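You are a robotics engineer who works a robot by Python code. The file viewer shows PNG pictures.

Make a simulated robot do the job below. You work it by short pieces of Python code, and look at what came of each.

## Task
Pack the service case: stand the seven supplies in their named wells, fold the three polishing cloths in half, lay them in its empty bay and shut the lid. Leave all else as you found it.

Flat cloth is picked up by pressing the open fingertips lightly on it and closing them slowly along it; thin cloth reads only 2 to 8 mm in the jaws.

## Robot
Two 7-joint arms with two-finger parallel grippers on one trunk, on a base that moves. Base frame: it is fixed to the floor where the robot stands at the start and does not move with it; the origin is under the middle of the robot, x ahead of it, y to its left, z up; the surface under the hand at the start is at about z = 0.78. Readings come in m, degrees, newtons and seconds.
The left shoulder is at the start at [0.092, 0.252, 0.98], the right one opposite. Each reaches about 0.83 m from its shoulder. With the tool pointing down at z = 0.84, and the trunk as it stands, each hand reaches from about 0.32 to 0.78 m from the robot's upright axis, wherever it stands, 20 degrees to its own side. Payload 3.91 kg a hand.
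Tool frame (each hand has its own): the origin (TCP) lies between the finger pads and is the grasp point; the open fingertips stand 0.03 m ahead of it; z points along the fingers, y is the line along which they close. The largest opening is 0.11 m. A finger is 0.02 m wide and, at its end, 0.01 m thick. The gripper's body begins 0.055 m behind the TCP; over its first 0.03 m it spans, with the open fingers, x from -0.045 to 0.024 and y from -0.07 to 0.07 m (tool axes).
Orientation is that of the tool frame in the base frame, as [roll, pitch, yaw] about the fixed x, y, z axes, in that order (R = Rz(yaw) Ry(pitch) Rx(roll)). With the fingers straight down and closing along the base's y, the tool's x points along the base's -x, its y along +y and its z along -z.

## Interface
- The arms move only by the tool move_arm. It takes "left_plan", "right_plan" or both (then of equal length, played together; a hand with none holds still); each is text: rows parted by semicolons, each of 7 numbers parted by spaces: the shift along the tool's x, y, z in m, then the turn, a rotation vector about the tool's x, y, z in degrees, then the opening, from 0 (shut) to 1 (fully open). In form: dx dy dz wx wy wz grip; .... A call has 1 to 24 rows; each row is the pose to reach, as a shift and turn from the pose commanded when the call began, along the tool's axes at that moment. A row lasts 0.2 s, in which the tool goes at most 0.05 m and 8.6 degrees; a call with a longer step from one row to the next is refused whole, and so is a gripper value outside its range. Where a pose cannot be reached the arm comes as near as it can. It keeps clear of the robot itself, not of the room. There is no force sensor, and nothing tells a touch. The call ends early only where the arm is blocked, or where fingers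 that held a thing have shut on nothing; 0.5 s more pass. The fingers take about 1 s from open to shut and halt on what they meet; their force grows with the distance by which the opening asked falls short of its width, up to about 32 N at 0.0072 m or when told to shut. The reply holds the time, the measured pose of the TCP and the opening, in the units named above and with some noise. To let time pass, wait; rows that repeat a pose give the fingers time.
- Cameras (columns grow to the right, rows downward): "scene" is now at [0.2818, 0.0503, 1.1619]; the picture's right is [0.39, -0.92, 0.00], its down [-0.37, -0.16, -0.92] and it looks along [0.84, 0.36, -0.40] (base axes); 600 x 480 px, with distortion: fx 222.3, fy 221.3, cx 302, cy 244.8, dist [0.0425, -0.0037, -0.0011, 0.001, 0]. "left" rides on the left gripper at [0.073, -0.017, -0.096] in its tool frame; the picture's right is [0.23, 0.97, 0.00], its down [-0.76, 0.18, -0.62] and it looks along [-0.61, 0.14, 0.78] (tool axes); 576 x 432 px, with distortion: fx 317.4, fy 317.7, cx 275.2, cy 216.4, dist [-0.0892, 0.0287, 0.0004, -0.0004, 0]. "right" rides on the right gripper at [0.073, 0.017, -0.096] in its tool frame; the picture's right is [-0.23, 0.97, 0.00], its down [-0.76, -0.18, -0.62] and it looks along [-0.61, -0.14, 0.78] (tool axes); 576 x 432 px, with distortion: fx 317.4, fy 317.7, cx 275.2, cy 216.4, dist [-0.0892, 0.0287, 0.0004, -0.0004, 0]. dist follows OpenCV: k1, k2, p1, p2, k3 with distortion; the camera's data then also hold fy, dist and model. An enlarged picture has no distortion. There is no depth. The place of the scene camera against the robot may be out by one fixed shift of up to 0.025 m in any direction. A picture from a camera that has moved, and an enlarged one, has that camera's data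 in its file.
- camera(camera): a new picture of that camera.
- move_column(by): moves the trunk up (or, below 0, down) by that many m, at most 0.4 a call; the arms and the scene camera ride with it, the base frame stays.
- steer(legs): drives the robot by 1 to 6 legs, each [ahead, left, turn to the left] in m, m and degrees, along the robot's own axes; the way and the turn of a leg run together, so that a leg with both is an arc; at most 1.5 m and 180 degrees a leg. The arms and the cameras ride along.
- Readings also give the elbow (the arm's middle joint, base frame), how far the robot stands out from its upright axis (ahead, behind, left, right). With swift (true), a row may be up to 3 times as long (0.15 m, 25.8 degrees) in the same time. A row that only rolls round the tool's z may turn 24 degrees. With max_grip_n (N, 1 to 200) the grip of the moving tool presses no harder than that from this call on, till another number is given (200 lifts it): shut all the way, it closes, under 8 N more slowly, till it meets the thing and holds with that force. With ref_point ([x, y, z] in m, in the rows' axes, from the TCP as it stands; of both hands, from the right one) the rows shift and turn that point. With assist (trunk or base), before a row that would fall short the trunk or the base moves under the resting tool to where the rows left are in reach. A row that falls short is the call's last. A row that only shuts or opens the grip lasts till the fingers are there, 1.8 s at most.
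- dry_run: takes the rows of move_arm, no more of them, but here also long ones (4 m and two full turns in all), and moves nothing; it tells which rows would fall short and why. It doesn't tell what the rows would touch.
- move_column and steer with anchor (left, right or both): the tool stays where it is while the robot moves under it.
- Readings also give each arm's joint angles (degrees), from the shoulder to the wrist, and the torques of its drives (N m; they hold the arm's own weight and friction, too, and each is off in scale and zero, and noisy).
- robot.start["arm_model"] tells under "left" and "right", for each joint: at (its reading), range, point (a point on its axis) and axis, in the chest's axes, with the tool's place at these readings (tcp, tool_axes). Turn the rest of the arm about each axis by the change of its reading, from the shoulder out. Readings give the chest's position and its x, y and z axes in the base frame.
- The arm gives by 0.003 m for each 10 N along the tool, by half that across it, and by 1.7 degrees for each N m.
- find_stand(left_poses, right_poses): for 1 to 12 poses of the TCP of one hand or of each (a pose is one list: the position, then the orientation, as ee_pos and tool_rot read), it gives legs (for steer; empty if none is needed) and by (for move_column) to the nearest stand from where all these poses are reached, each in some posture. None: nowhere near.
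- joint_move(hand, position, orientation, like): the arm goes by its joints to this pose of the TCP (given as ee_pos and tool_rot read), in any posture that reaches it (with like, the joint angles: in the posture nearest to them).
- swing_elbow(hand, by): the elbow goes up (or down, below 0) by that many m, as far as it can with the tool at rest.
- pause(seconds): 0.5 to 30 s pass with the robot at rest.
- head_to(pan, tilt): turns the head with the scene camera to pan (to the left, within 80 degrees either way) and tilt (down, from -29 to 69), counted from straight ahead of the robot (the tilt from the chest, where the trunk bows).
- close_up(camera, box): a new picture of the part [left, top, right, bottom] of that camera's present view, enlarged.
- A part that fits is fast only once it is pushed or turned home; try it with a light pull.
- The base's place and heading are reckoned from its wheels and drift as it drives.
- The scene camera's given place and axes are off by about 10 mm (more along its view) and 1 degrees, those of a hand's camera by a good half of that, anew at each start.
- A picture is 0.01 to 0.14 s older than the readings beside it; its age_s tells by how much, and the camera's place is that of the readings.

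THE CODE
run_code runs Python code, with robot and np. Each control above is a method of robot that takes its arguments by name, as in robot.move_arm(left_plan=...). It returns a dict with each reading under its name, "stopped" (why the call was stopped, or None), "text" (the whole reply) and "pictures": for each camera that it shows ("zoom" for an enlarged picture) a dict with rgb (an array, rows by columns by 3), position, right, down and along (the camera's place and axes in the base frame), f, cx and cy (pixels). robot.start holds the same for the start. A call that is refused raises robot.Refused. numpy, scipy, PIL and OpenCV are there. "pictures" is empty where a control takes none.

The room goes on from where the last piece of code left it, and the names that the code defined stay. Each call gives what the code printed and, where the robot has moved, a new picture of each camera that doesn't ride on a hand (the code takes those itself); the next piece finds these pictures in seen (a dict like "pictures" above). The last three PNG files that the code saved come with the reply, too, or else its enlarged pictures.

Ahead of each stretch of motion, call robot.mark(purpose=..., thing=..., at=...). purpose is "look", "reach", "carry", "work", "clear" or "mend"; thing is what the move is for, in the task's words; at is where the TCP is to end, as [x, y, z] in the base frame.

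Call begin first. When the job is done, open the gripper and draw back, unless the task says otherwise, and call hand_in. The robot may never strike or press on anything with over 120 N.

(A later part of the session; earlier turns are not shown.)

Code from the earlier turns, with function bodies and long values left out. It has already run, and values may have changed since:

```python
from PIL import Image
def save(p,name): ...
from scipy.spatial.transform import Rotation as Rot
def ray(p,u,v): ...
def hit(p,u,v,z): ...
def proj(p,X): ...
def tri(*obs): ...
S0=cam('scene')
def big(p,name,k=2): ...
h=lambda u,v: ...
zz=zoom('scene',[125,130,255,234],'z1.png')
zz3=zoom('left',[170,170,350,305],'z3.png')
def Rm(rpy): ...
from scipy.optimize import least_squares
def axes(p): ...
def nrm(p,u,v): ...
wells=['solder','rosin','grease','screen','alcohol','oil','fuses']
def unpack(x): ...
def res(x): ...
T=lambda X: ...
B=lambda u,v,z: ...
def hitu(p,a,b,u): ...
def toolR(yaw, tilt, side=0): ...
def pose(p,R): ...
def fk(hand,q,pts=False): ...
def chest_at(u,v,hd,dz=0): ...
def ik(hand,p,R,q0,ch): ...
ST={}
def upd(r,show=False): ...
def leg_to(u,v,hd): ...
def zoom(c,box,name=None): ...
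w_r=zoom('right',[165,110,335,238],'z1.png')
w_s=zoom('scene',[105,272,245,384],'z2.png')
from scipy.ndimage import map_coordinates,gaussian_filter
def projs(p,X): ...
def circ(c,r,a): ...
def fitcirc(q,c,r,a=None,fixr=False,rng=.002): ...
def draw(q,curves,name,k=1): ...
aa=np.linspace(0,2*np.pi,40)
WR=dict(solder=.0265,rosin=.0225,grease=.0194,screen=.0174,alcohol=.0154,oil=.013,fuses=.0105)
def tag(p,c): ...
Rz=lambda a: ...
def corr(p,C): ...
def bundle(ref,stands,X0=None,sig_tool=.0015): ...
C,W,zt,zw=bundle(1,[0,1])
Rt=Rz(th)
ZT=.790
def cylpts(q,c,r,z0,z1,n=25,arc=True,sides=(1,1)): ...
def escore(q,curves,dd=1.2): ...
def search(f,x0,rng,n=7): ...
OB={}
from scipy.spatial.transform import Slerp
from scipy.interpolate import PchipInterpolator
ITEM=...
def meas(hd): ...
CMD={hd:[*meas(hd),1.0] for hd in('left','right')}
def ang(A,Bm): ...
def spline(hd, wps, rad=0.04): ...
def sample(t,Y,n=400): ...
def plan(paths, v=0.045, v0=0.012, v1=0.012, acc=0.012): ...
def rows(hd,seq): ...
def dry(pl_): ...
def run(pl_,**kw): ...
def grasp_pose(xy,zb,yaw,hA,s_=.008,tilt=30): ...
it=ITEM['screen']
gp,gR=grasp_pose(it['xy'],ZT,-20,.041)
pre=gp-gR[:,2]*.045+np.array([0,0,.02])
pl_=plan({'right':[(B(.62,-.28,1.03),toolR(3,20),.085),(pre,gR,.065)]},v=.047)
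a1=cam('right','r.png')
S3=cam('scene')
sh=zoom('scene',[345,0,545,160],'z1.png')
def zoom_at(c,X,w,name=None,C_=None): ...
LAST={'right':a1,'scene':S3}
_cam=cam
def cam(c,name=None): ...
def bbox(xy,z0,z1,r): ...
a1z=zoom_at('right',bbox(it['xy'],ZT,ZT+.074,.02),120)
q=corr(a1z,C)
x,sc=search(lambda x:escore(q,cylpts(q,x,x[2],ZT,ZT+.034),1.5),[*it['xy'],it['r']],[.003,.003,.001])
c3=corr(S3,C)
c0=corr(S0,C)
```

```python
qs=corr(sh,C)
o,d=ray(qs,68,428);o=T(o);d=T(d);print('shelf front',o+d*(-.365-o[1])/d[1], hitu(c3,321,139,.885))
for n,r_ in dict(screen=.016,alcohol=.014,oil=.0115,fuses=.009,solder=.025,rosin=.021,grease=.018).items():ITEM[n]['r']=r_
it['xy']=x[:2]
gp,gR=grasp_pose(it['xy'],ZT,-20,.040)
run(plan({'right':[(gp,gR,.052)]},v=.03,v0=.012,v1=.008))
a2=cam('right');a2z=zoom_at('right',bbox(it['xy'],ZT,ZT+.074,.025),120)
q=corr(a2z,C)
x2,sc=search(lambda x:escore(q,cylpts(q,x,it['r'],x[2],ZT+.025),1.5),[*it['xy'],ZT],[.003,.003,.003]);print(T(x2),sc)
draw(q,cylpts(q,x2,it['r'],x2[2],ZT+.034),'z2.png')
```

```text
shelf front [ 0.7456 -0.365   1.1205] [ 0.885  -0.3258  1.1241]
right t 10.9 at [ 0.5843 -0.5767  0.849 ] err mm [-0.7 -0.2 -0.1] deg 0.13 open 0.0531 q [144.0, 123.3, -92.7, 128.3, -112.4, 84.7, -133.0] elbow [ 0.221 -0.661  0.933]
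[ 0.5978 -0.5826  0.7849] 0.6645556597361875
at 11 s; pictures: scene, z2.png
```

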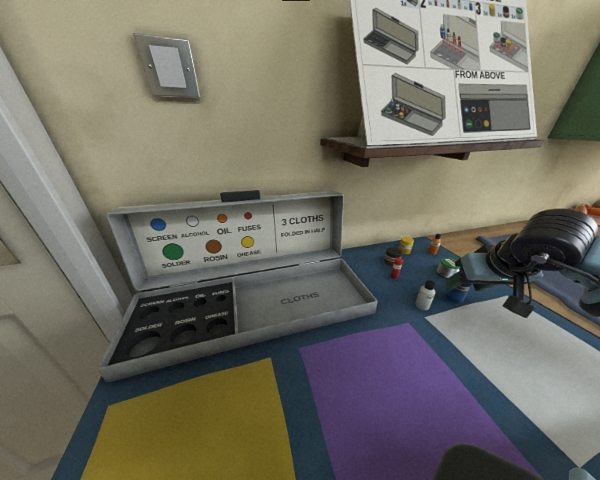

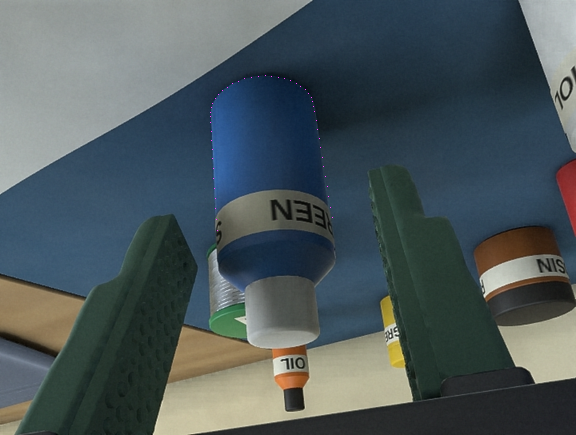

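```python
qa=corr(a1z,C);qb=corr(a2z,C)
def joint(qs,n,x0,hh):
    return search(lambda x:sum(escore(q,cylpts(q,x,x[3],x[2],x[2]+hh),1.5) for q in qs),x0,[.002,.002,.003,.0008],n=5)
xj,sc=joint([qa,qb],'screen',[*it['xy'],.788,.0158],.028);print(T(xj[:3]),xj[3],sc)
# features seen in both hand views, for scale
print(T(tri((qa,286,337),(qb,284,333))[0]),tri((qa,286,337),(qb,284,333))[1])
draw(qb,cylpts(qb,xj,xj[3],xj[2],ZT+.034),'z2.png');draw(qa,cylpts(qa,xj,xj[3],xj[2],ZT+.034),'z1.png')
p,R=meas('right');print('axis in tool',R.T@(np.array([xj[0],xj[1],xj[2]+.04])-p))
```

```text
[ 0.5951 -0.5807  0.7877] 0.015540795912152645 1.2036380609744461
[ 0.6058 -0.588   0.8519] [0.0002, 0.0002]
axis in tool [ 0.0007 -0.      0.0242]
at 11 s; pictures: z2.png, z1.png
```

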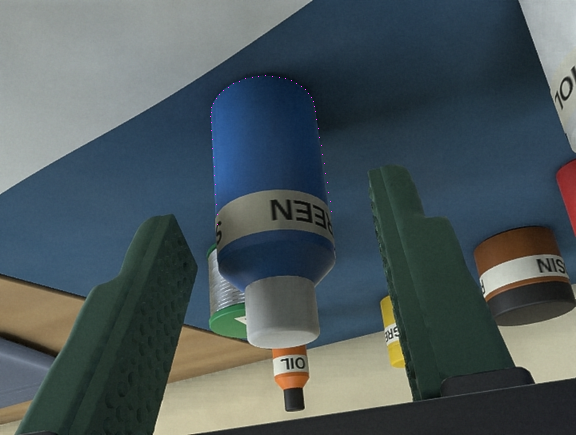

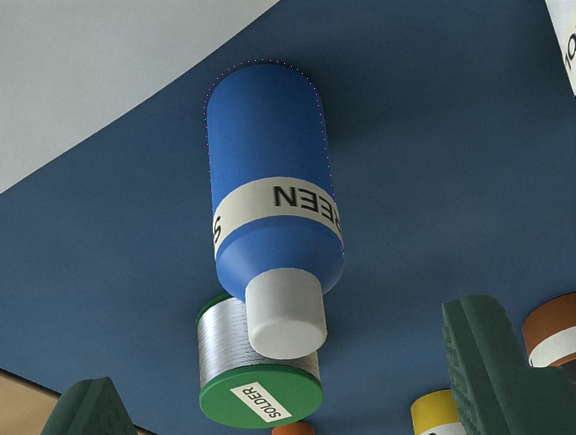

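```python
def grip(hands,op,N=None):
    kw={} if N is None else dict(max_grip_n=N)
    return run({hd:[(CMD[hd][0],CMD[hd][1],op/.11)] for hd in hands},**kw)
grip(['right'],0,10)
a3=cam('right');a3z=zoom_at('right',bbox(it['xy'],ZT,ZT+.074,.025),120)
q=corr(a3z,C);x3,sc=search(lambda x:escore(q,cylpts(q,x,.0155,x[2],x[2]+.022),1.5),xj[:3],[.002,.002,.002]);print(T(x3),sc)
p,R=meas('right');held=R.T@(x3-p);print('bottom in tool',held)
draw(q,cylpts(q,x3,.0155,x3[2],ZT+.03),'z1.png')
wR=toolR(28,30);hov=np.array([*W['screen'][:2],zw+.014])-wR@held
g0=T(CMD['right'][0]);hv=T(hov)
pl_=plan({'right':[(B(g0[0],g0[1]+.01,.90),toolR(-19,30),0),(B(.62,-.47,.955),toolR(-12,30),0),(B(.69,-.1,.93),toolR(18,30),0),(B(hv[0]-.003,hv[1]-.02,hv[2]+.018),toolR(27,30),0),(hov,wR,0)]},v=.047,v0=.015,v1=.01,acc=.015)
dry(pl_)
for p,R,g in pl_['right']:print(T(p+R@held).round(3),end=' ')
```

```text
right t 12.8 at [ 0.5844 -0.5768  0.849 ] err mm [-0.7 -0.3 -0.1] deg 0.14 open 0.0327 q [144.0, 123.4, -92.7, 128.3, -112.4, 84.6, -133.0] elbow [ 0.22  -0.661  0.934]
[ 0.5965 -0.5813  0.7867] 0.7481735890016661
bottom in tool [ 0.02   -0.0002  0.0603]
19 rows
every row is in reach
[ 0.597 -0.58   0.801] [ 0.597 -0.574  0.83 ] [ 0.604 -0.548  0.864] [ 0.62  -0.51   0.885] [ 0.634 -0.466  0.893] [ 0.645 -0.421  0.892] [ 0.655 -0.375  0.89 ] [ 0.664 -0.33   0.887] [ 0.672 -0.284  0.884] [ 0.68  -0.238  0.88 ] [ 0.687 -0.192  0.876] [ 0.695 -0.146  0.872] [ 0.702 -0.1    0.868] [ 0.708 -0.055  0.864] [ 0.715 -0.009  0.861] [0.721 0.037 0.855] [0.726 0.075 0.847] [0.729 0.095 0.835] [0.73  0.102 0.827]
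at 13 s; pictures: scene, z1.png
```

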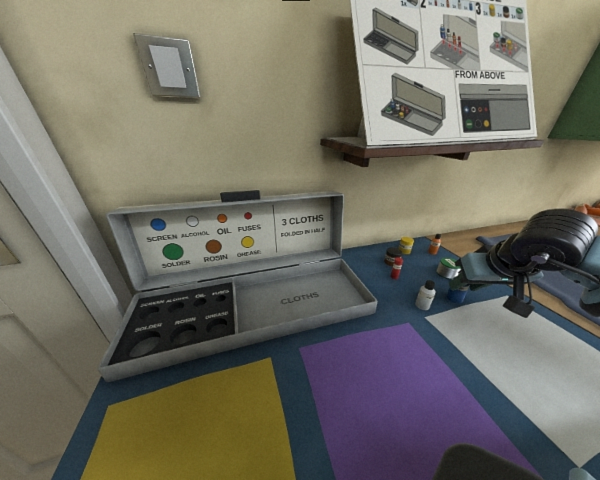

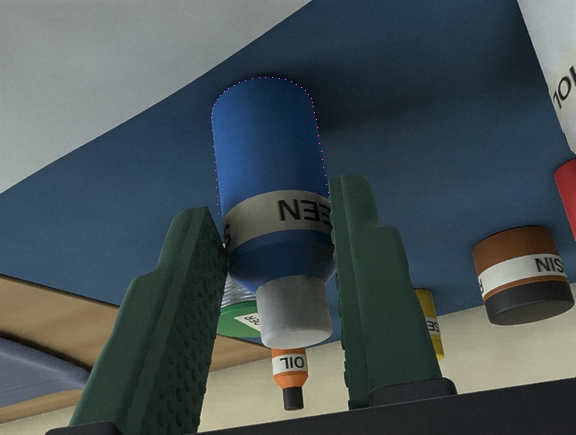

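```python
zl=zoom('right',[205,95,325,185],'z1.png')
q=corr(zl,C);p,R=meas('right')
op=ST['right_opening']
fing=[np.array([p+R@np.array([a,b*op/2,.03]) for a in np.linspace(-.01,.01,8)]) for b in(-1,1)]
draw(q,fing+cylpts(q,x3,.0165,x3[2],ZT+.045,n=50),'z1.png',2)
zs=zoom('scene',[430,250,510,314],'z2.png')
```

```text
at 13 s; pictures: z1.png, z2.png
```

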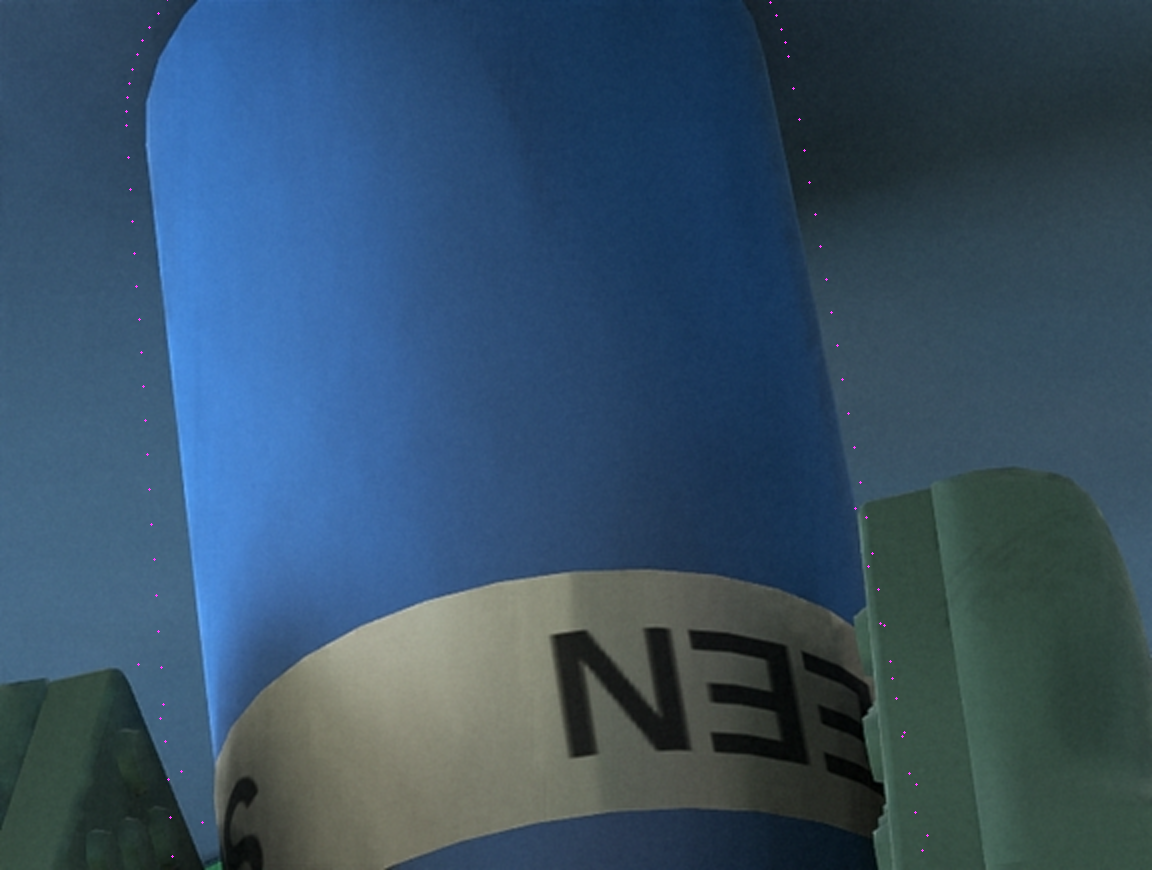

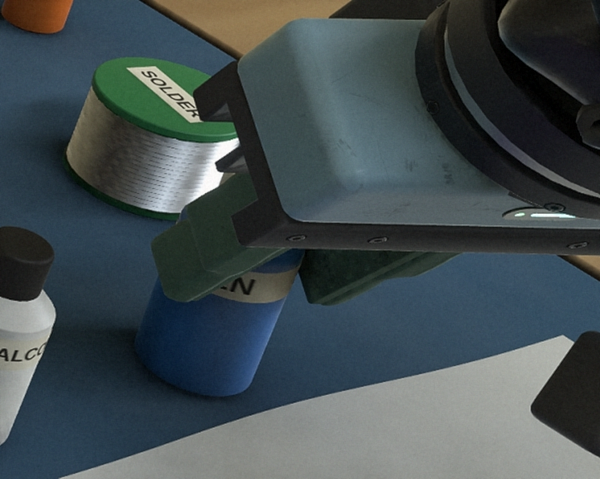

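```python
def seg(a,b,n=12): return np.linspace(a,b,n)
def fingers(p,R,op):
    out=[]
    for b in(-1,1):
        for yy in (op/2,op/2+.01):
            c=[np.array(k) for k in [(.01,b*yy,-.0),(.01,b*yy,.03),(-.01,b*yy,.03),(-.01,b*yy,0)]]
            out+=[p+seg(c[i],c[i+1])@R.T for i in range(3)]
    return out
zs=zoom('scene',[442,262,492,302])
q=corr(zs,C)
xs,sc=search(lambda x:escore(q,cylpts(q,x,x[2],ZT,ZT+.02),2),[*it['xy'],.0165],[.003,.003,.001]);print(T([*xs[:2],0]),xs[2])
draw(q,fingers(p,R,op)+cylpts(q,xs,xs[2],ZT,ZT+.04),'z2.png',2)
zl2=zoom('right',[190,150,350,270]);draw(corr(zl2,C),fingers(p,R,op),'z1.png',2)
```

```text
[ 0.597  -0.5799  0.    ] 0.016478362155828707
at 13 s; pictures: z2.png, z1.png
```

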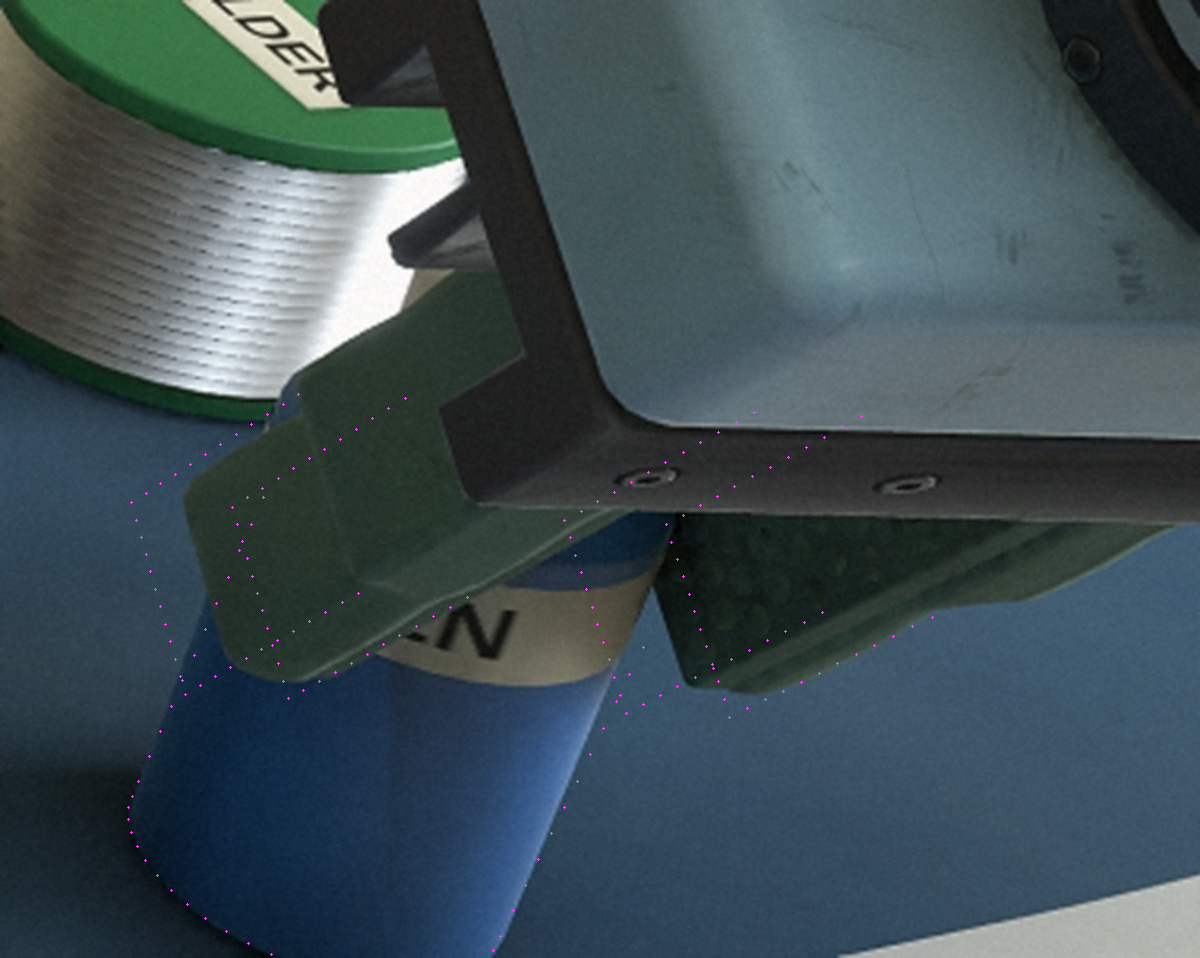

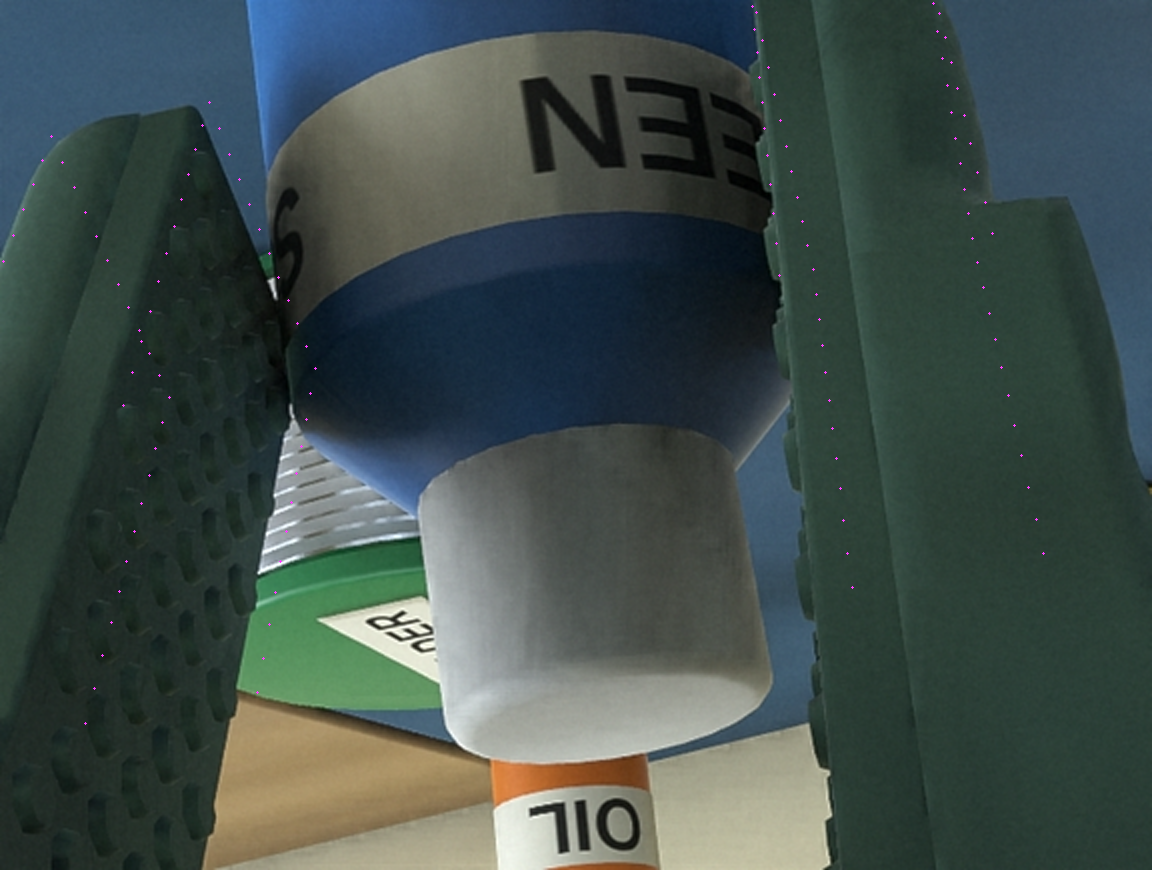

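```python
for n,r_ in dict(screen=.0165,alcohol=.0147,oil=.012,fuses=.0095,solder=.0256,rosin=.0217,grease=.0187).items():ITEM[n]['r']=r_
def locate(q,n,x0,hh=.024,rng=.006):
    # bottom centre of an upright item from one hand picture, by its known radius
    o=q['position'];d=(x0-o)/np.linalg.norm(x0-o);e1=np.cross(d,[0,0,1]);e1/=np.linalg.norm(e1);e2=np.cross(e1,d);r=ITEM[n]['r']
    f=lambda y:x0+y[0]*d+y[1]*e1+y[2]*e2
    y,sc=search(lambda y:escore(q,cylpts(q,f(y),r,f(y)[2],f(y)[2]+hh),1.5),[0,0,0],[2*rng,rng,rng],n=13)
    y,sc=search(lambda y:escore(q,cylpts(q,f(y),r,f(y)[2],f(y)[2]+hh),1.2),y,[.003,.0006,.0006],n=7)
    return f(y),sc
for q in (qa,qb):
    xx,sc=locate(q,'screen',B(.6,-.583,.783),rng=.003);print(T(xx),sc)
draw(qb,cylpts(qb,xx,.0165,xx[2],xx[2]+.044),'z1.png',2)
gp,gR=grasp_pose(xx[:2],xx[2],-20,.040,s_=.008);print(T(gp),T(CMD['right'][0]))
```

```text
[ 0.5997 -0.5826  0.7843] 0.6568991810094046
[ 0.6009 -0.5843  0.7818] 0.6514920313940653
[ 0.5905 -0.5805  0.8408] [ 0.5851 -0.5765  0.8491]
at 13 s; pictures: z1.png
```

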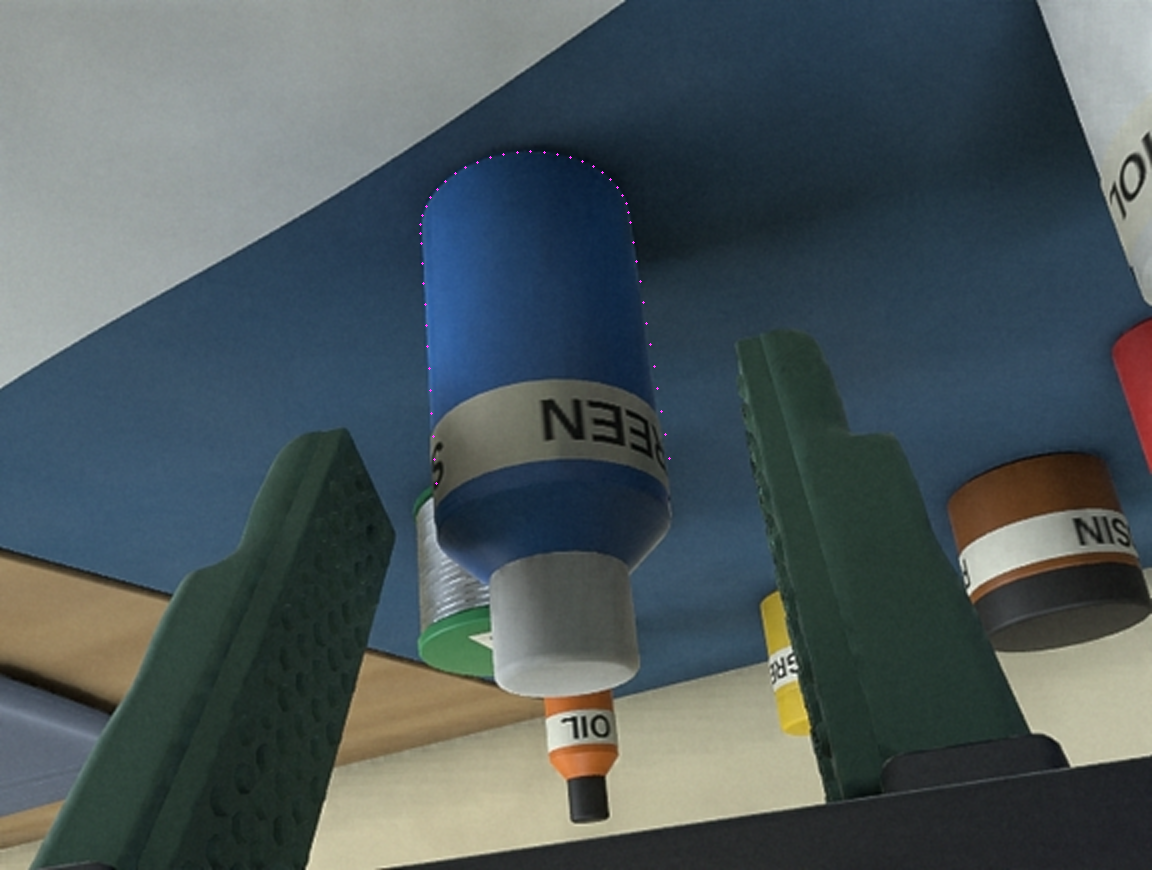

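```python
robot.mark(purpose="mend",thing="screen cleaner bottle",at=gp.tolist())
p0,R0_,_=CMD['right']
run({'right':[(p0,gR,.043/.11),(p0,gR,.043/.11),((p0+gp)/2,gR,.043/.11),(gp,gR,.043/.11)]})
grip(['right'],0,10)
a4=cam('right');a4z=zoom_at('right',bbox(xx[:2],xx[2],xx[2]+.074,.025),120)
q=corr(a4z,C);x4,sc=locate(q,'screen',xx,rng=.002);print(T(x4),sc)
p,R=meas('right');held=R.T@(x4-p);print('bottom in tool',held)
draw(q,cylpts(q,x4,.0165,x4[2],x4[2]+.044),'z1.png',2)
zs2=zoom('scene',[442,262,492,302],'z2.png')
```

```text
right t 14.3 at [ 0.5901 -0.5804  0.8404] err mm [-0.4  0.1 -0.4] deg 0.26 open 0.0426 q [143.4, 123.0, -94.2, 127.0, -113.4, 82.6, -133.1] elbow [ 0.222 -0.662  0.935]
right t 15.4 at [ 0.5904 -0.5804  0.8403] err mm [-0.1  0.1 -0.5] deg 0.26 open 0.0327 q [143.3, 123.0, -94.2, 127.0, -113.4, 82.5, -133.1] elbow [ 0.222 -0.662  0.935]
[ 0.6033 -0.5857  0.7796] 0.7102864786263695
bottom in tool [ 0.0186 -0.0006  0.0595]
at 15 s; pictures: scene, z1.png, z2.png
```

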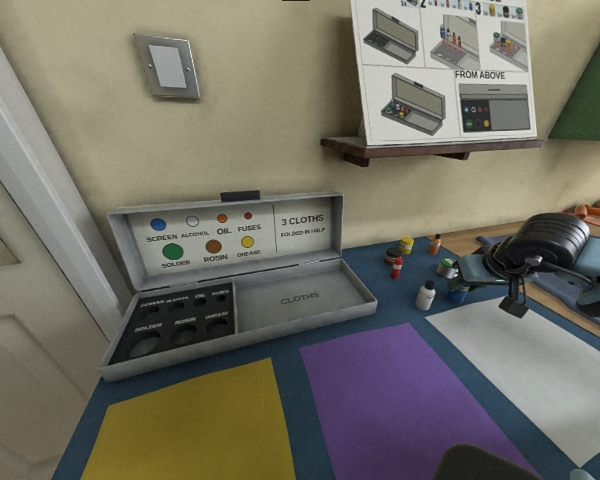

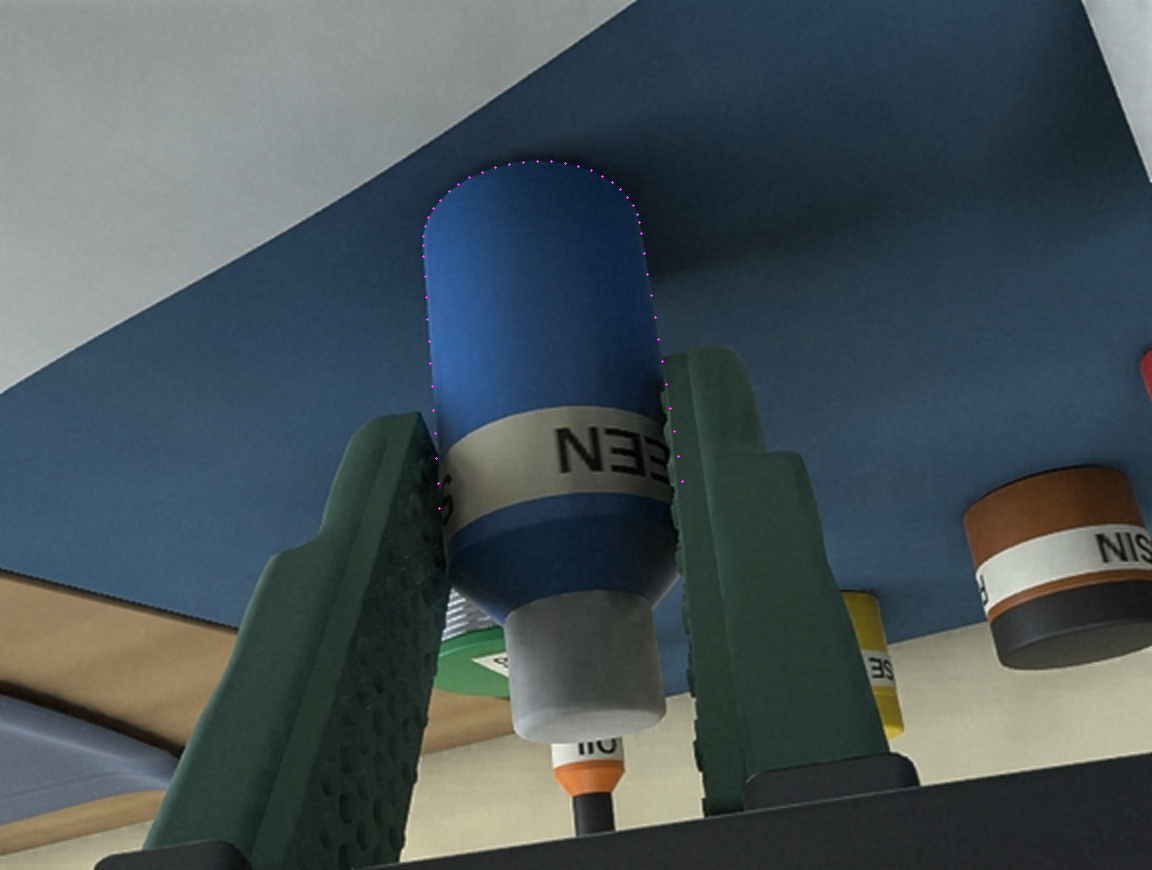

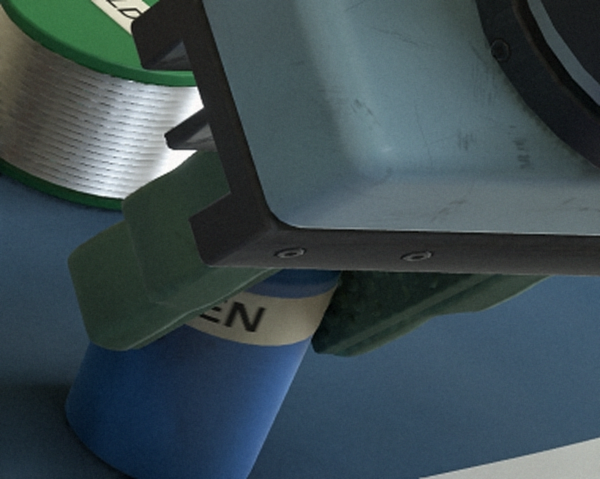

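```python
def carry(n,yaw,lift,hover=.012,off=np.zeros(3)):
    wR=toolR(yaw,30);hov=np.array([*W[n][:2],zw+hover])+off-wR@held;hv=T(hov)
    wp=lift+[(B(min(.69,hv[0]),min(-.1,hv[1]-.14),.93),toolR(yaw*.6,30),0),(B(hv[0]-.003,hv[1]-.018,hv[2]+.022),toolR(yaw-1,30),0),(hov,wR,0)]
    robot.mark(purpose="carry",thing=n+" to its well",at=(hov-np.array([0,0,hover+.017])).tolist())
    return plan({'right':wp},v=.047,v0=.015,v1=.01,acc=.015)
g0=T(CMD['right'][0])
run(carry('screen',28,[(B(g0[0],g0[1]+.008,.895),toolR(-19,30),0),(B(.62,-.47,.95),toolR(-12,30),0)]))
def looks(n,w_h=130,w_s=50):
    p,R=meas('right');b=p+R@held
    X=np.vstack([bbox(W[n][:2],zw,zw,WR[n]+.006),bbox(b[:2],b[2],b[2]+.02,ITEM[n]['r'])])
    cam('right');cam('scene')
    return zoom_at('right',X,w_h),zoom_at('scene',X,w_s)
hh_,ss_=looks('screen',200,70)
p,R=meas('right');b=p+R@held
for q,nm in((corr(hh_,C),'z1.png'),(corr(ss_,C),'z2.png')):
    draw(q,[circ(W[k],WR[k],aa) for k in wells]+cylpts(q,b,.0165,b[2],b[2]+.03),nm,2)
```

```text
right t 19.6 at [0.7183 0.0961 0.8864] err mm [0.6 0.3 0.3] deg 0.09 open 0.0327 q [133.0, 14.1, -87.2, 71.9, -110.0, 78.2, -124.8] elbow [ 0.561 -0.246  1.017]
at 20 s; pictures: scene, z1.png, z2.png
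```

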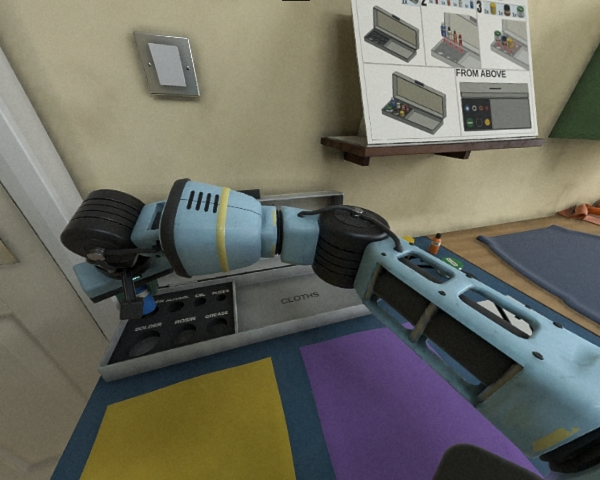

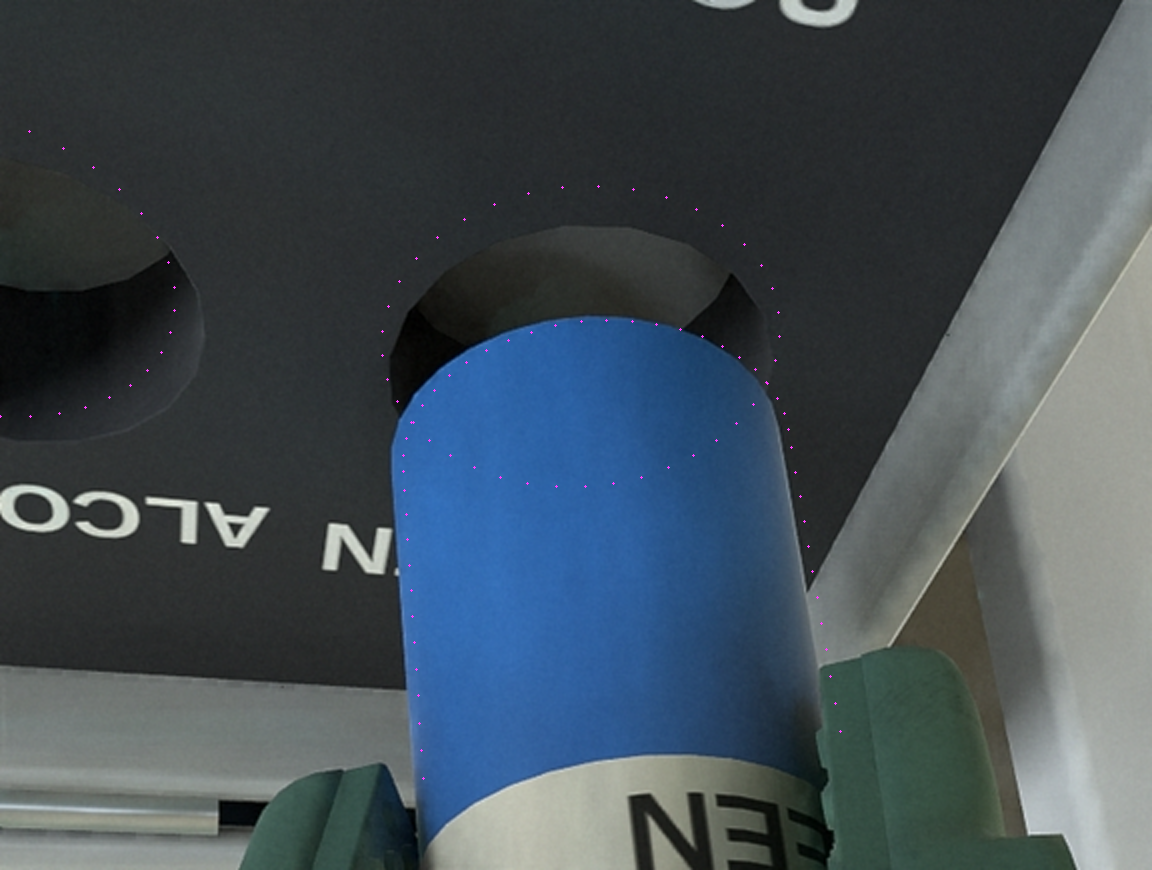

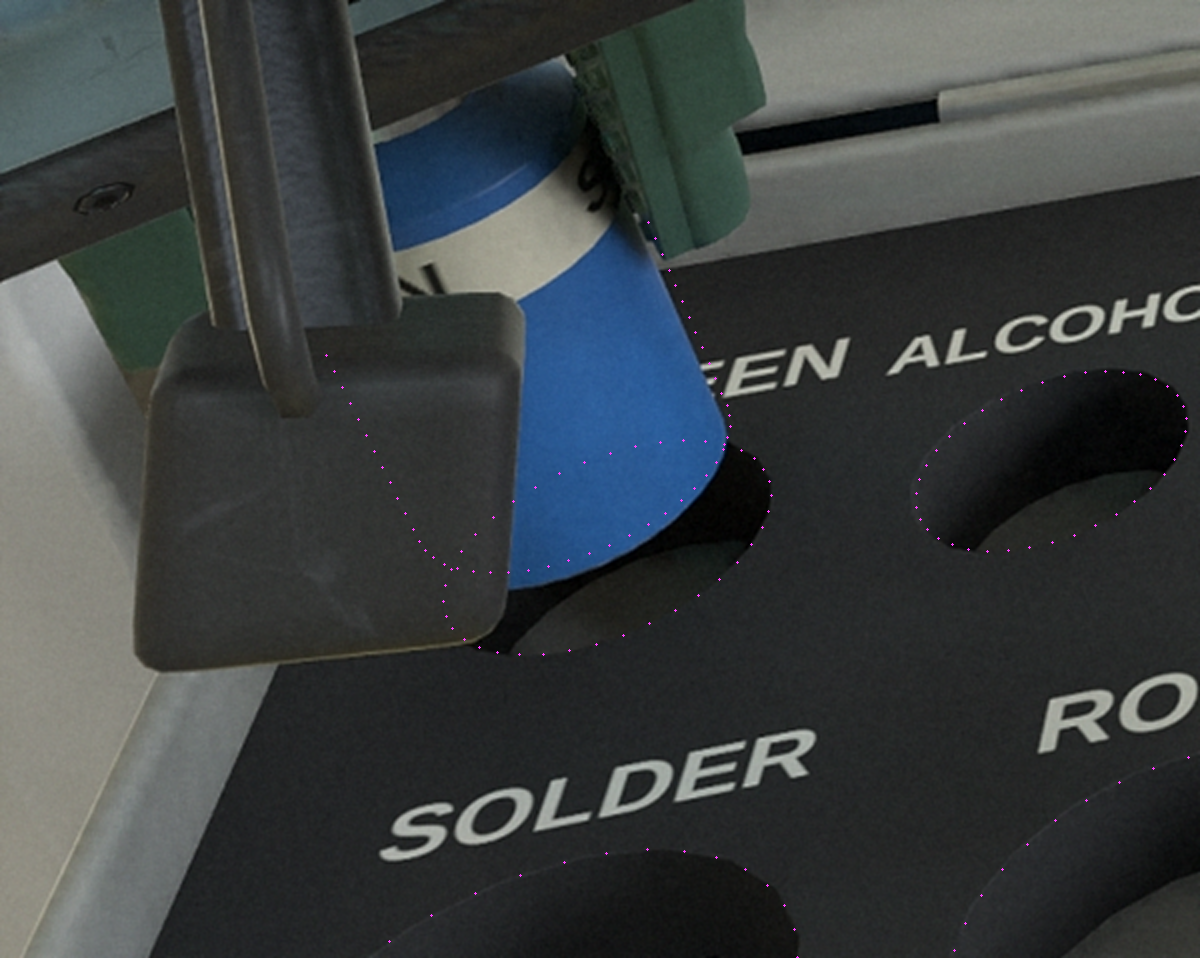

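```python
def edgepts(q,X,rng=6,closed=False,sig=1.0):
    # strongest colour edge along each normal: returns offsets (px), normals, strength
    if 'G' not in q:q['G']=[np.sqrt(gaussian_filter(q['rgb'][...,k].astype(float),sig)+4) for k in range(3)]
    A=projs(q,X);t=np.gradient(A,axis=0);n=np.c_[t[:,1],-t[:,0]];n/=np.linalg.norm(n,axis=1)[:,None];t=np.c_[-n[:,1],n[:,0]]
    s_=np.arange(-rng,rng+.01,.25);H,Wd=q['rgb'].shape[:2];pr_=0
    for k in(-1.5,0,1.5):
        Z=A[:,None]+s_[None,:,None]*n[:,None]+k*t[:,None]
        pr_=pr_+np.array([map_coordinates(g,[Z[...,1],Z[...,0]],order=1,mode='nearest') for g in q['G']])/3
    g=np.linalg.norm(pr_[...,4:]-pr_[...,:-4],axis=0);s2=s_[2:-2];i=g.argmax(1);st=g.max(1)
    off=np.array([(s2[max(0,j-3):j+4]*gg[max(0,j-3):j+4]**3).sum()/(gg[max(0,j-3):j+4]**3).sum() for j,gg in zip(i,g+1e-9)])
    ok=(i>0)&(i<len(s2)-1)&(A[:,0]>4)&(A[:,0]<Wd-5)&(A[:,1]>4)&(A[:,1]<H-5)&(st>.18)
    return A+off[:,None]*n,n,ok
def moved(q,x,c):
    R=Rot.from_rotvec(x[3:6]).as_matrix();o=dict(q);o['position']=c+R@(q['position']-c)+x[:3]
    for k in('right','down','along'):o[k]=R@q[k]
    return o
def hidden(q,X,cyls):
    # points behind upright cylinders (xy, z0, z1, r)
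    o=q['position'];m=np.zeros(len(X),bool)
    for xy,z0,z1,r in cyls:
        for t in np.linspace(.5,.999,150):
            Y=o+(X-o)*t;m|=(np.hypot(Y[:,0]-xy[0],Y[:,1]-xy[1])<r)&(Y[:,2]>z0)&(Y[:,2]<z1)
    return m
PLACED=[]
def register(qs,cyls,x0=None,rot_sig=.012):
    a=np.linspace(0,2*np.pi,96,endpoint=False);c=np.array(W['oil']);x=np.zeros(6)
    cyls=cyls+[(W[k][:2],zw,zw+ITEM[k]['h']-.015,ITEM[k]['r']+.003) for k in PLACED]
    cur=[circ(W[k],WR[k],a) for k in wells if k not in PLACED]
    for q in qs:escore(q,cur[:1]);edgepts(q,cur[0])
    def vis(q):
        out=[]
        for X in cur:
            A=projs(q,X);H,Wd=q['rgb'].shape[:2]
            out.append((~hidden(q,X,cyls))&(A[:,0]>5)&(A[:,0]<Wd-5)&(A[:,1]>5)&(A[:,1]<H-5))
        return out
    V=[vis(q) for q in qs]
    if x0 is None:
        q=qs[0];cv=[X[v] for X,v in zip(cur,V[0]) if v.sum()>10]
        x[:3]=search(lambda y:escore(moved(q,np.r_[y,0,0,0],c),cv,1.5),[0,0,0],[.008,.008,.008],n=13)[0]
    else:x=np.array(x0)
    for rng in(7,5,3,3):
        D=[]
        for q,vv in zip(qs,V):
            qm=moved(q,x,c)
            for X,v in zip(cur,vv):
                E,n,ok=edgepts(qm,X,rng);ok&=v
                if ok.sum():D.append((q,X[ok],E[ok],n[ok]))
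        f=lambda x:np.r_[np.concatenate([((projs(moved(q,x,c),X)-E)*n).sum(1) for q,X,E,n in D])/.7,x[3:]/rot_sig*2]
        so=least_squares(f,x,x_scale=.001,loss='cauchy');x=so.x
    print('reg mm',(T(x[:3])*1000).round(1),'deg',np.degrees(T(x[3:])).round(2),'n',len(so.fun),'med',np.median(np.abs(so.fun)).round(2))
    return x,c
def cylax(q,b,ax,r,hh,n=40):
    R=Rot.align_vectors([ax/np.linalg.norm(ax)],[[0,0,1]])[0].as_matrix();o=R.T@(q['position']-b)
    return [b+X@R.T for X in cylpts(dict(position=o),[0,0],r,0,hh,n=n)]
def fitheld(qs,b,r,hh=.02,free_r=False,masks=None,ax0=(0,0)):
    x=np.r_[b,ax0,r]
    for q in qs:edgepts(q,circ(b,r,aa))
    cur=lambda q,x:cylax(q,x[:3],np.array([x[3],x[4],1]),x[5],hh)
    for rng in(10,7,4,3):
        D=[]
        for j,q in enumerate(qs):
            for i,X in enumerate(cur(q,x)):
                E,n,ok=edgepts(q,X,rng)
                if masks and masks[j]:ok&=masks[j](E)
                D.append((q,i,ok,E[ok],n[ok]))
        def f(x):
            cc={id(q):cur(q,x) for q in qs}
            return np.r_[np.concatenate([((projs(q,cc[id(q)][i][ok])-E)*n).sum(1) for q,i,ok,E,n in D if ok.any()])/.7,(x[3:5]-ax0)/.02,(x[5]-r)/(.001 if free_r else 1e-6)]
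        so=least_squares(f,x,x_scale=.001,loss='cauchy');x=so.x
    print('held',T(x[:3]),'lean deg',np.degrees(T([x[3],x[4],0])[:2]).round(1),'r',round(x[5]*1000,2),'n',len(so.fun),'med',np.median(np.abs(so.fun)).round(2))
    return x
hw=zoom('right',[0,0,400,300])
qw=corr(hw,C);qh=corr(hh_,C)
xr,cc=register([qw,qh],[(b[:2],b[2]-.004,b[2]+.07,.02)])
qw2=moved(qw,xr,cc);qh2=moved(qh,xr,cc);qs2=corr(ss_,C)
bw=cc+Rot.from_rotvec(xr[3:]).apply(b-cc)+xr[:3]
xh=fitheld([qh2],bw,.0165)
xh2=fitheld([qh2,qs2],xh[:3],.0165,free_r=True,masks=[None,lambda E:E[:,0]>265])
print('well',T(W['screen']))
draw(qw2,[circ(W[k],WR[k],aa) for k in wells]+cylax(qw2,xh[:3],np.r_[xh[3:5],1],xh[5],.03),'z1.png',2)
```

```text
reg mm [-7.2 -2.1  4.4] deg [0.08 0.42 0.27] n 261 med 0.39
held [0.7224 0.0988 0.8305] lean deg [0.4 0. ] r 16.5 n 82 med 0.34
held [0.7207 0.0983 0.832 ] lean deg [0.5 0.1] r 16.24 n 117 med 0.36
well [0.73   0.1017 0.8133]
at 20 s; pictures: z1.png
```

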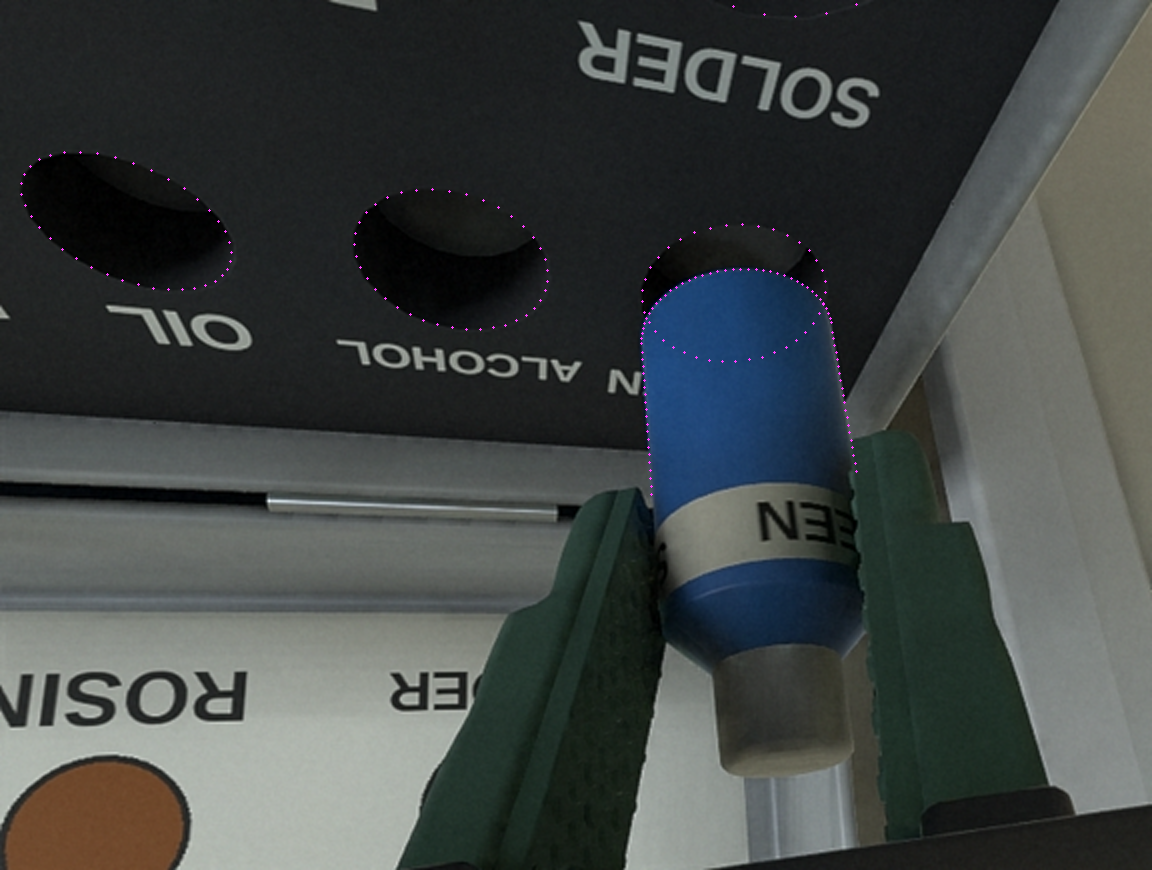

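```python
def shift_held(d,yaw=None,v=.02,n=None):
    p,R,g=CMD['right'];b=p+R@held+d;R2=R if yaw is None else toolR(yaw,30)
    k=n or max(2,int(np.ceil(max(ang(R,R2)/6.5,np.linalg.norm(d)/v))));sl=Slerp([0,1],Rot.from_matrix([R,R2]));seq=[]
    for t in np.linspace(0,1,k+1)[1:]:
        Rk=sl(t).as_matrix();seq.append((p+R@held+d*t-Rk@held,Rk,g))
    return run({'right':seq})
shift_held(np.array([*W['screen'][:2],zw+.004])-(xh[:3]*.6+xh2[:3]*.4),yaw=52)
def assess(n,x0=None,b0=None,hh=.02,smask=None):
    p,R=meas('right');b=p+R@held
    hz,sz=looks(n,200,70);hw=zoom('right',[0,0,440,330])
    qw=corr(hw,C);qh=corr(hz,C);qs=corr(sz,C)
    bb=b+OFF
    xr,cc=register([moved(qw,np.r_[OFF,0,0,0],b),moved(qh,np.r_[OFF,0,0,0],b)],[(bb[:2],bb[2]-.004,bb[2]+ITEM[n]['h'],ITEM[n]['r']+.004)],x0=x0)
    qw2=moved(moved(qw,np.r_[OFF,0,0,0],b),xr,cc);qh2=moved(moved(qh,np.r_[OFF,0,0,0],b),xr,cc)
    bw=cc+Rot.from_rotvec(xr[3:]).apply(bb-cc)+xr[:3];print('true-told mm',(T(bw-b)*1000).round(1))
    x1=fitheld([qh2],bw,ITEM[n]['r'],hh)
    x2=fitheld([qh2,qs],x1[:3],ITEM[n]['r'],hh,free_r=True,masks=[None,smask])
    print('to go mm: hand',(T(W[n]-x1[:3])*1000).round(1),'both',(T(W[n]-x2[:3])*1000).round(1))
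    ims=[]
    for q in(qh2,qs):
        draw(q,[circ(W[k],WR[k],aa) for k in wells if k not in PLACED]+cylax(q,x2[:3],np.r_[x2[3:5],1],x2[5],hh),'t.png');ims.append(np.array(Image.open('t.png'))[:432])
    Image.fromarray(np.hstack(ims)).save('z1.png')
    return x1,x2,bw-b
OFF=bw-b
x1,x2,off=assess('screen')
```

```text
right t 20.8 at [0.7302 0.0949 0.8725] err mm [0.8 0.4 0.2] deg 0.17 open 0.0327 q [129.5, 18.1, -84.1, 70.0, -102.1, 69.8, -154.7] elbow [ 0.568 -0.269  0.998]
reg mm [-1.6 -0.2  0. ] deg [-0.31  0.2  -0.34] n 147 med 0.53
true-told mm [-8.6 -2.3  4. ]
held [0.7303 0.101  0.816 ] lean deg [0.3 0.7] r 16.5 n 83 med 0.23
held [0.7314 0.102  0.8148] lean deg [0.6 0.9] r 16.69 n 158 med 0.58
to go mm: hand [-0.3  0.7 -2.7] both [-1.4 -0.3 -1.4]
at 21 s; pictures: scene, t.png, z1.png
```

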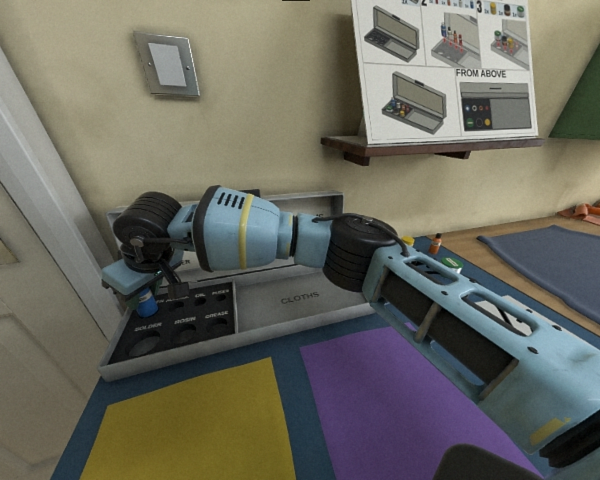

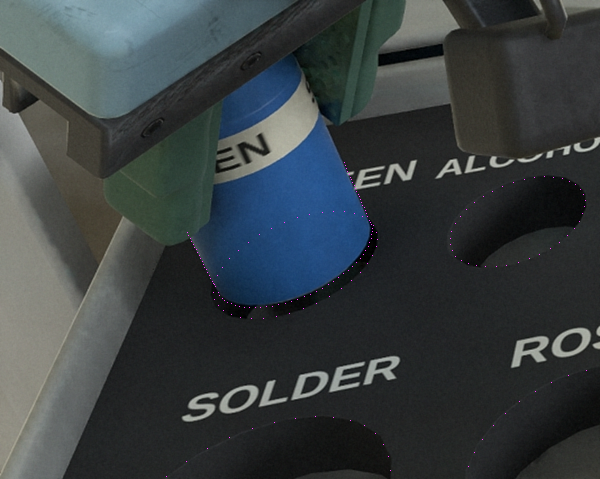

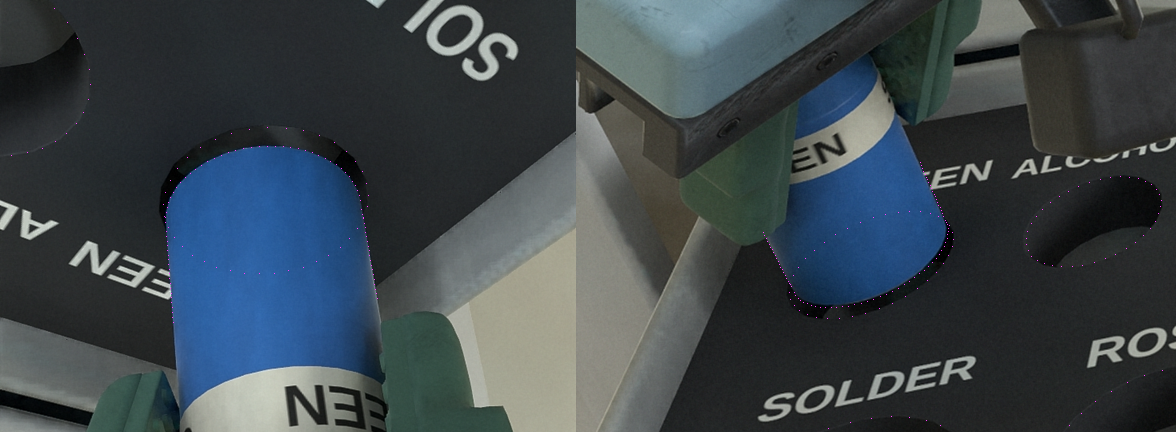

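```python
def local(q,n,xh):
    # shift the camera across its view so that the target well's free rim fits
    o=q['position'];c=W[n];b=np.arctan2(o[1]-c[1],o[0]-c[0]);a=np.linspace(b-1.75,b+1.75,90);X=circ(c,WR[n],a)
    v=~hidden(q,X,[(xh[:2],xh[2]-.0003,xh[2]+.06,xh[5]+.0004)])
    d=(c-o)/np.linalg.norm(c-o);e1=np.cross(d,[0,0,1]);e1/=np.linalg.norm(e1);e2=np.cross(e1,d);y=np.zeros(2);edgepts(q,X)
    mv=lambda y:moved(q,np.r_[y[0]*e1+y[1]*e2,0,0,0],c)
    for rng in(4,3,2.5):
        E,nn,ok=edgepts(mv(y),X,rng);ok&=v
        so=least_squares(lambda y:np.r_[((projs(mv(y),X[ok])-E[ok])*nn[ok]).sum(1)/.6,y/.001],y,x_scale=.001,loss='cauchy');y=so.x
    print(' local',(y*1000).round(2),ok.sum(),np.median(np.abs(so.fun)).round(2));return mv(y)
def assess(n,hh=.02,smask=None):
    global OFF,DBG
    p,R=meas('right');b=p+R@held;bb=b+OFF
    X=np.vstack([bbox(W[n][:2]-OFF[:2],zw-OFF[2],zw-OFF[2],WR[n]+.006),bbox(b[:2],b[2],b[2]+.02,ITEM[n]['r'])])
    cam('right');cam('scene');hz=zoom_at('right',X,130);sz=zoom_at('scene',X+OFF,45);hw=zoom('right',[0,0,440,330])
    qw,qh=[moved(corr(k,C),np.r_[OFF,0,0,0],b) for k in(hw,hz)];qs=corr(sz,C)
    xr,cc=register([qw,qh],[(bb[:2],bb[2]-.002,bb[2]+ITEM[n]['h'],ITEM[n]['r']+.003)])
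    qh2=moved(qh,xr,cc)
    bw=cc+Rot.from_rotvec(xr[3:]).apply(bb-cc)+xr[:3];print('true-told mm',(T(bw-b)*1000).round(1));OFF=bw-b
    x1=fitheld([qh2],bw,ITEM[n]['r'],hh)
    qh2=local(qh2,n,x1);qs=local(qs,n,x1)
    x1=fitheld([qh2],x1[:3],ITEM[n]['r'],hh)
    x2=fitheld([qh2,qs],x1[:3],ITEM[n]['r'],hh,free_r=True,masks=[None,smask])
    print('to go mm: hand',(T(W[n]-x1[:3])*1000).round(1),'both',(T(W[n]-x2[:3])*1000).round(1))
    ims=[]
    for q in(qh2,qs):
        draw(q,[circ(W[k],WR[k],aa) for k in wells if k not in PLACED]+cylax(q,x2[:3],np.r_[x2[3:5],1],x2[5],hh),'/tmp/t.png');ims.append(np.array(Image.open('/tmp/t.png'))[:432])
    Image.fromarray(np.hstack(ims)).save('z1.png');DBG=(qh2,qs,hw)
    return x1,x2
OFF=off
x1,x2=assess('screen')
```

```text
reg mm [-0.4 -0.   0.1] deg [ 0.06  0.09 -0.21] n 140 med 0.48
true-told mm [-8.7 -2.3  4.3]
held [0.7303 0.101  0.8162] lean deg [0.3 0.4] r 16.5 n 83 med 0.18
 local [-0.46  0.34] 73 0.92
 local [0.26 0.04] 70 0.62
held [0.7302 0.1015 0.8164] lean deg [0.2 0.3] r 16.5 n 83 med 0.23
held [0.7298 0.1011 0.817 ] lean deg [-0.1  0.4] r 16.44 n 160 med 0.4
to go mm: hand [-0.2  0.2 -3.1] both [ 0.2  0.6 -3.6]
at 21 s; pictures: t.png, z1.png
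```

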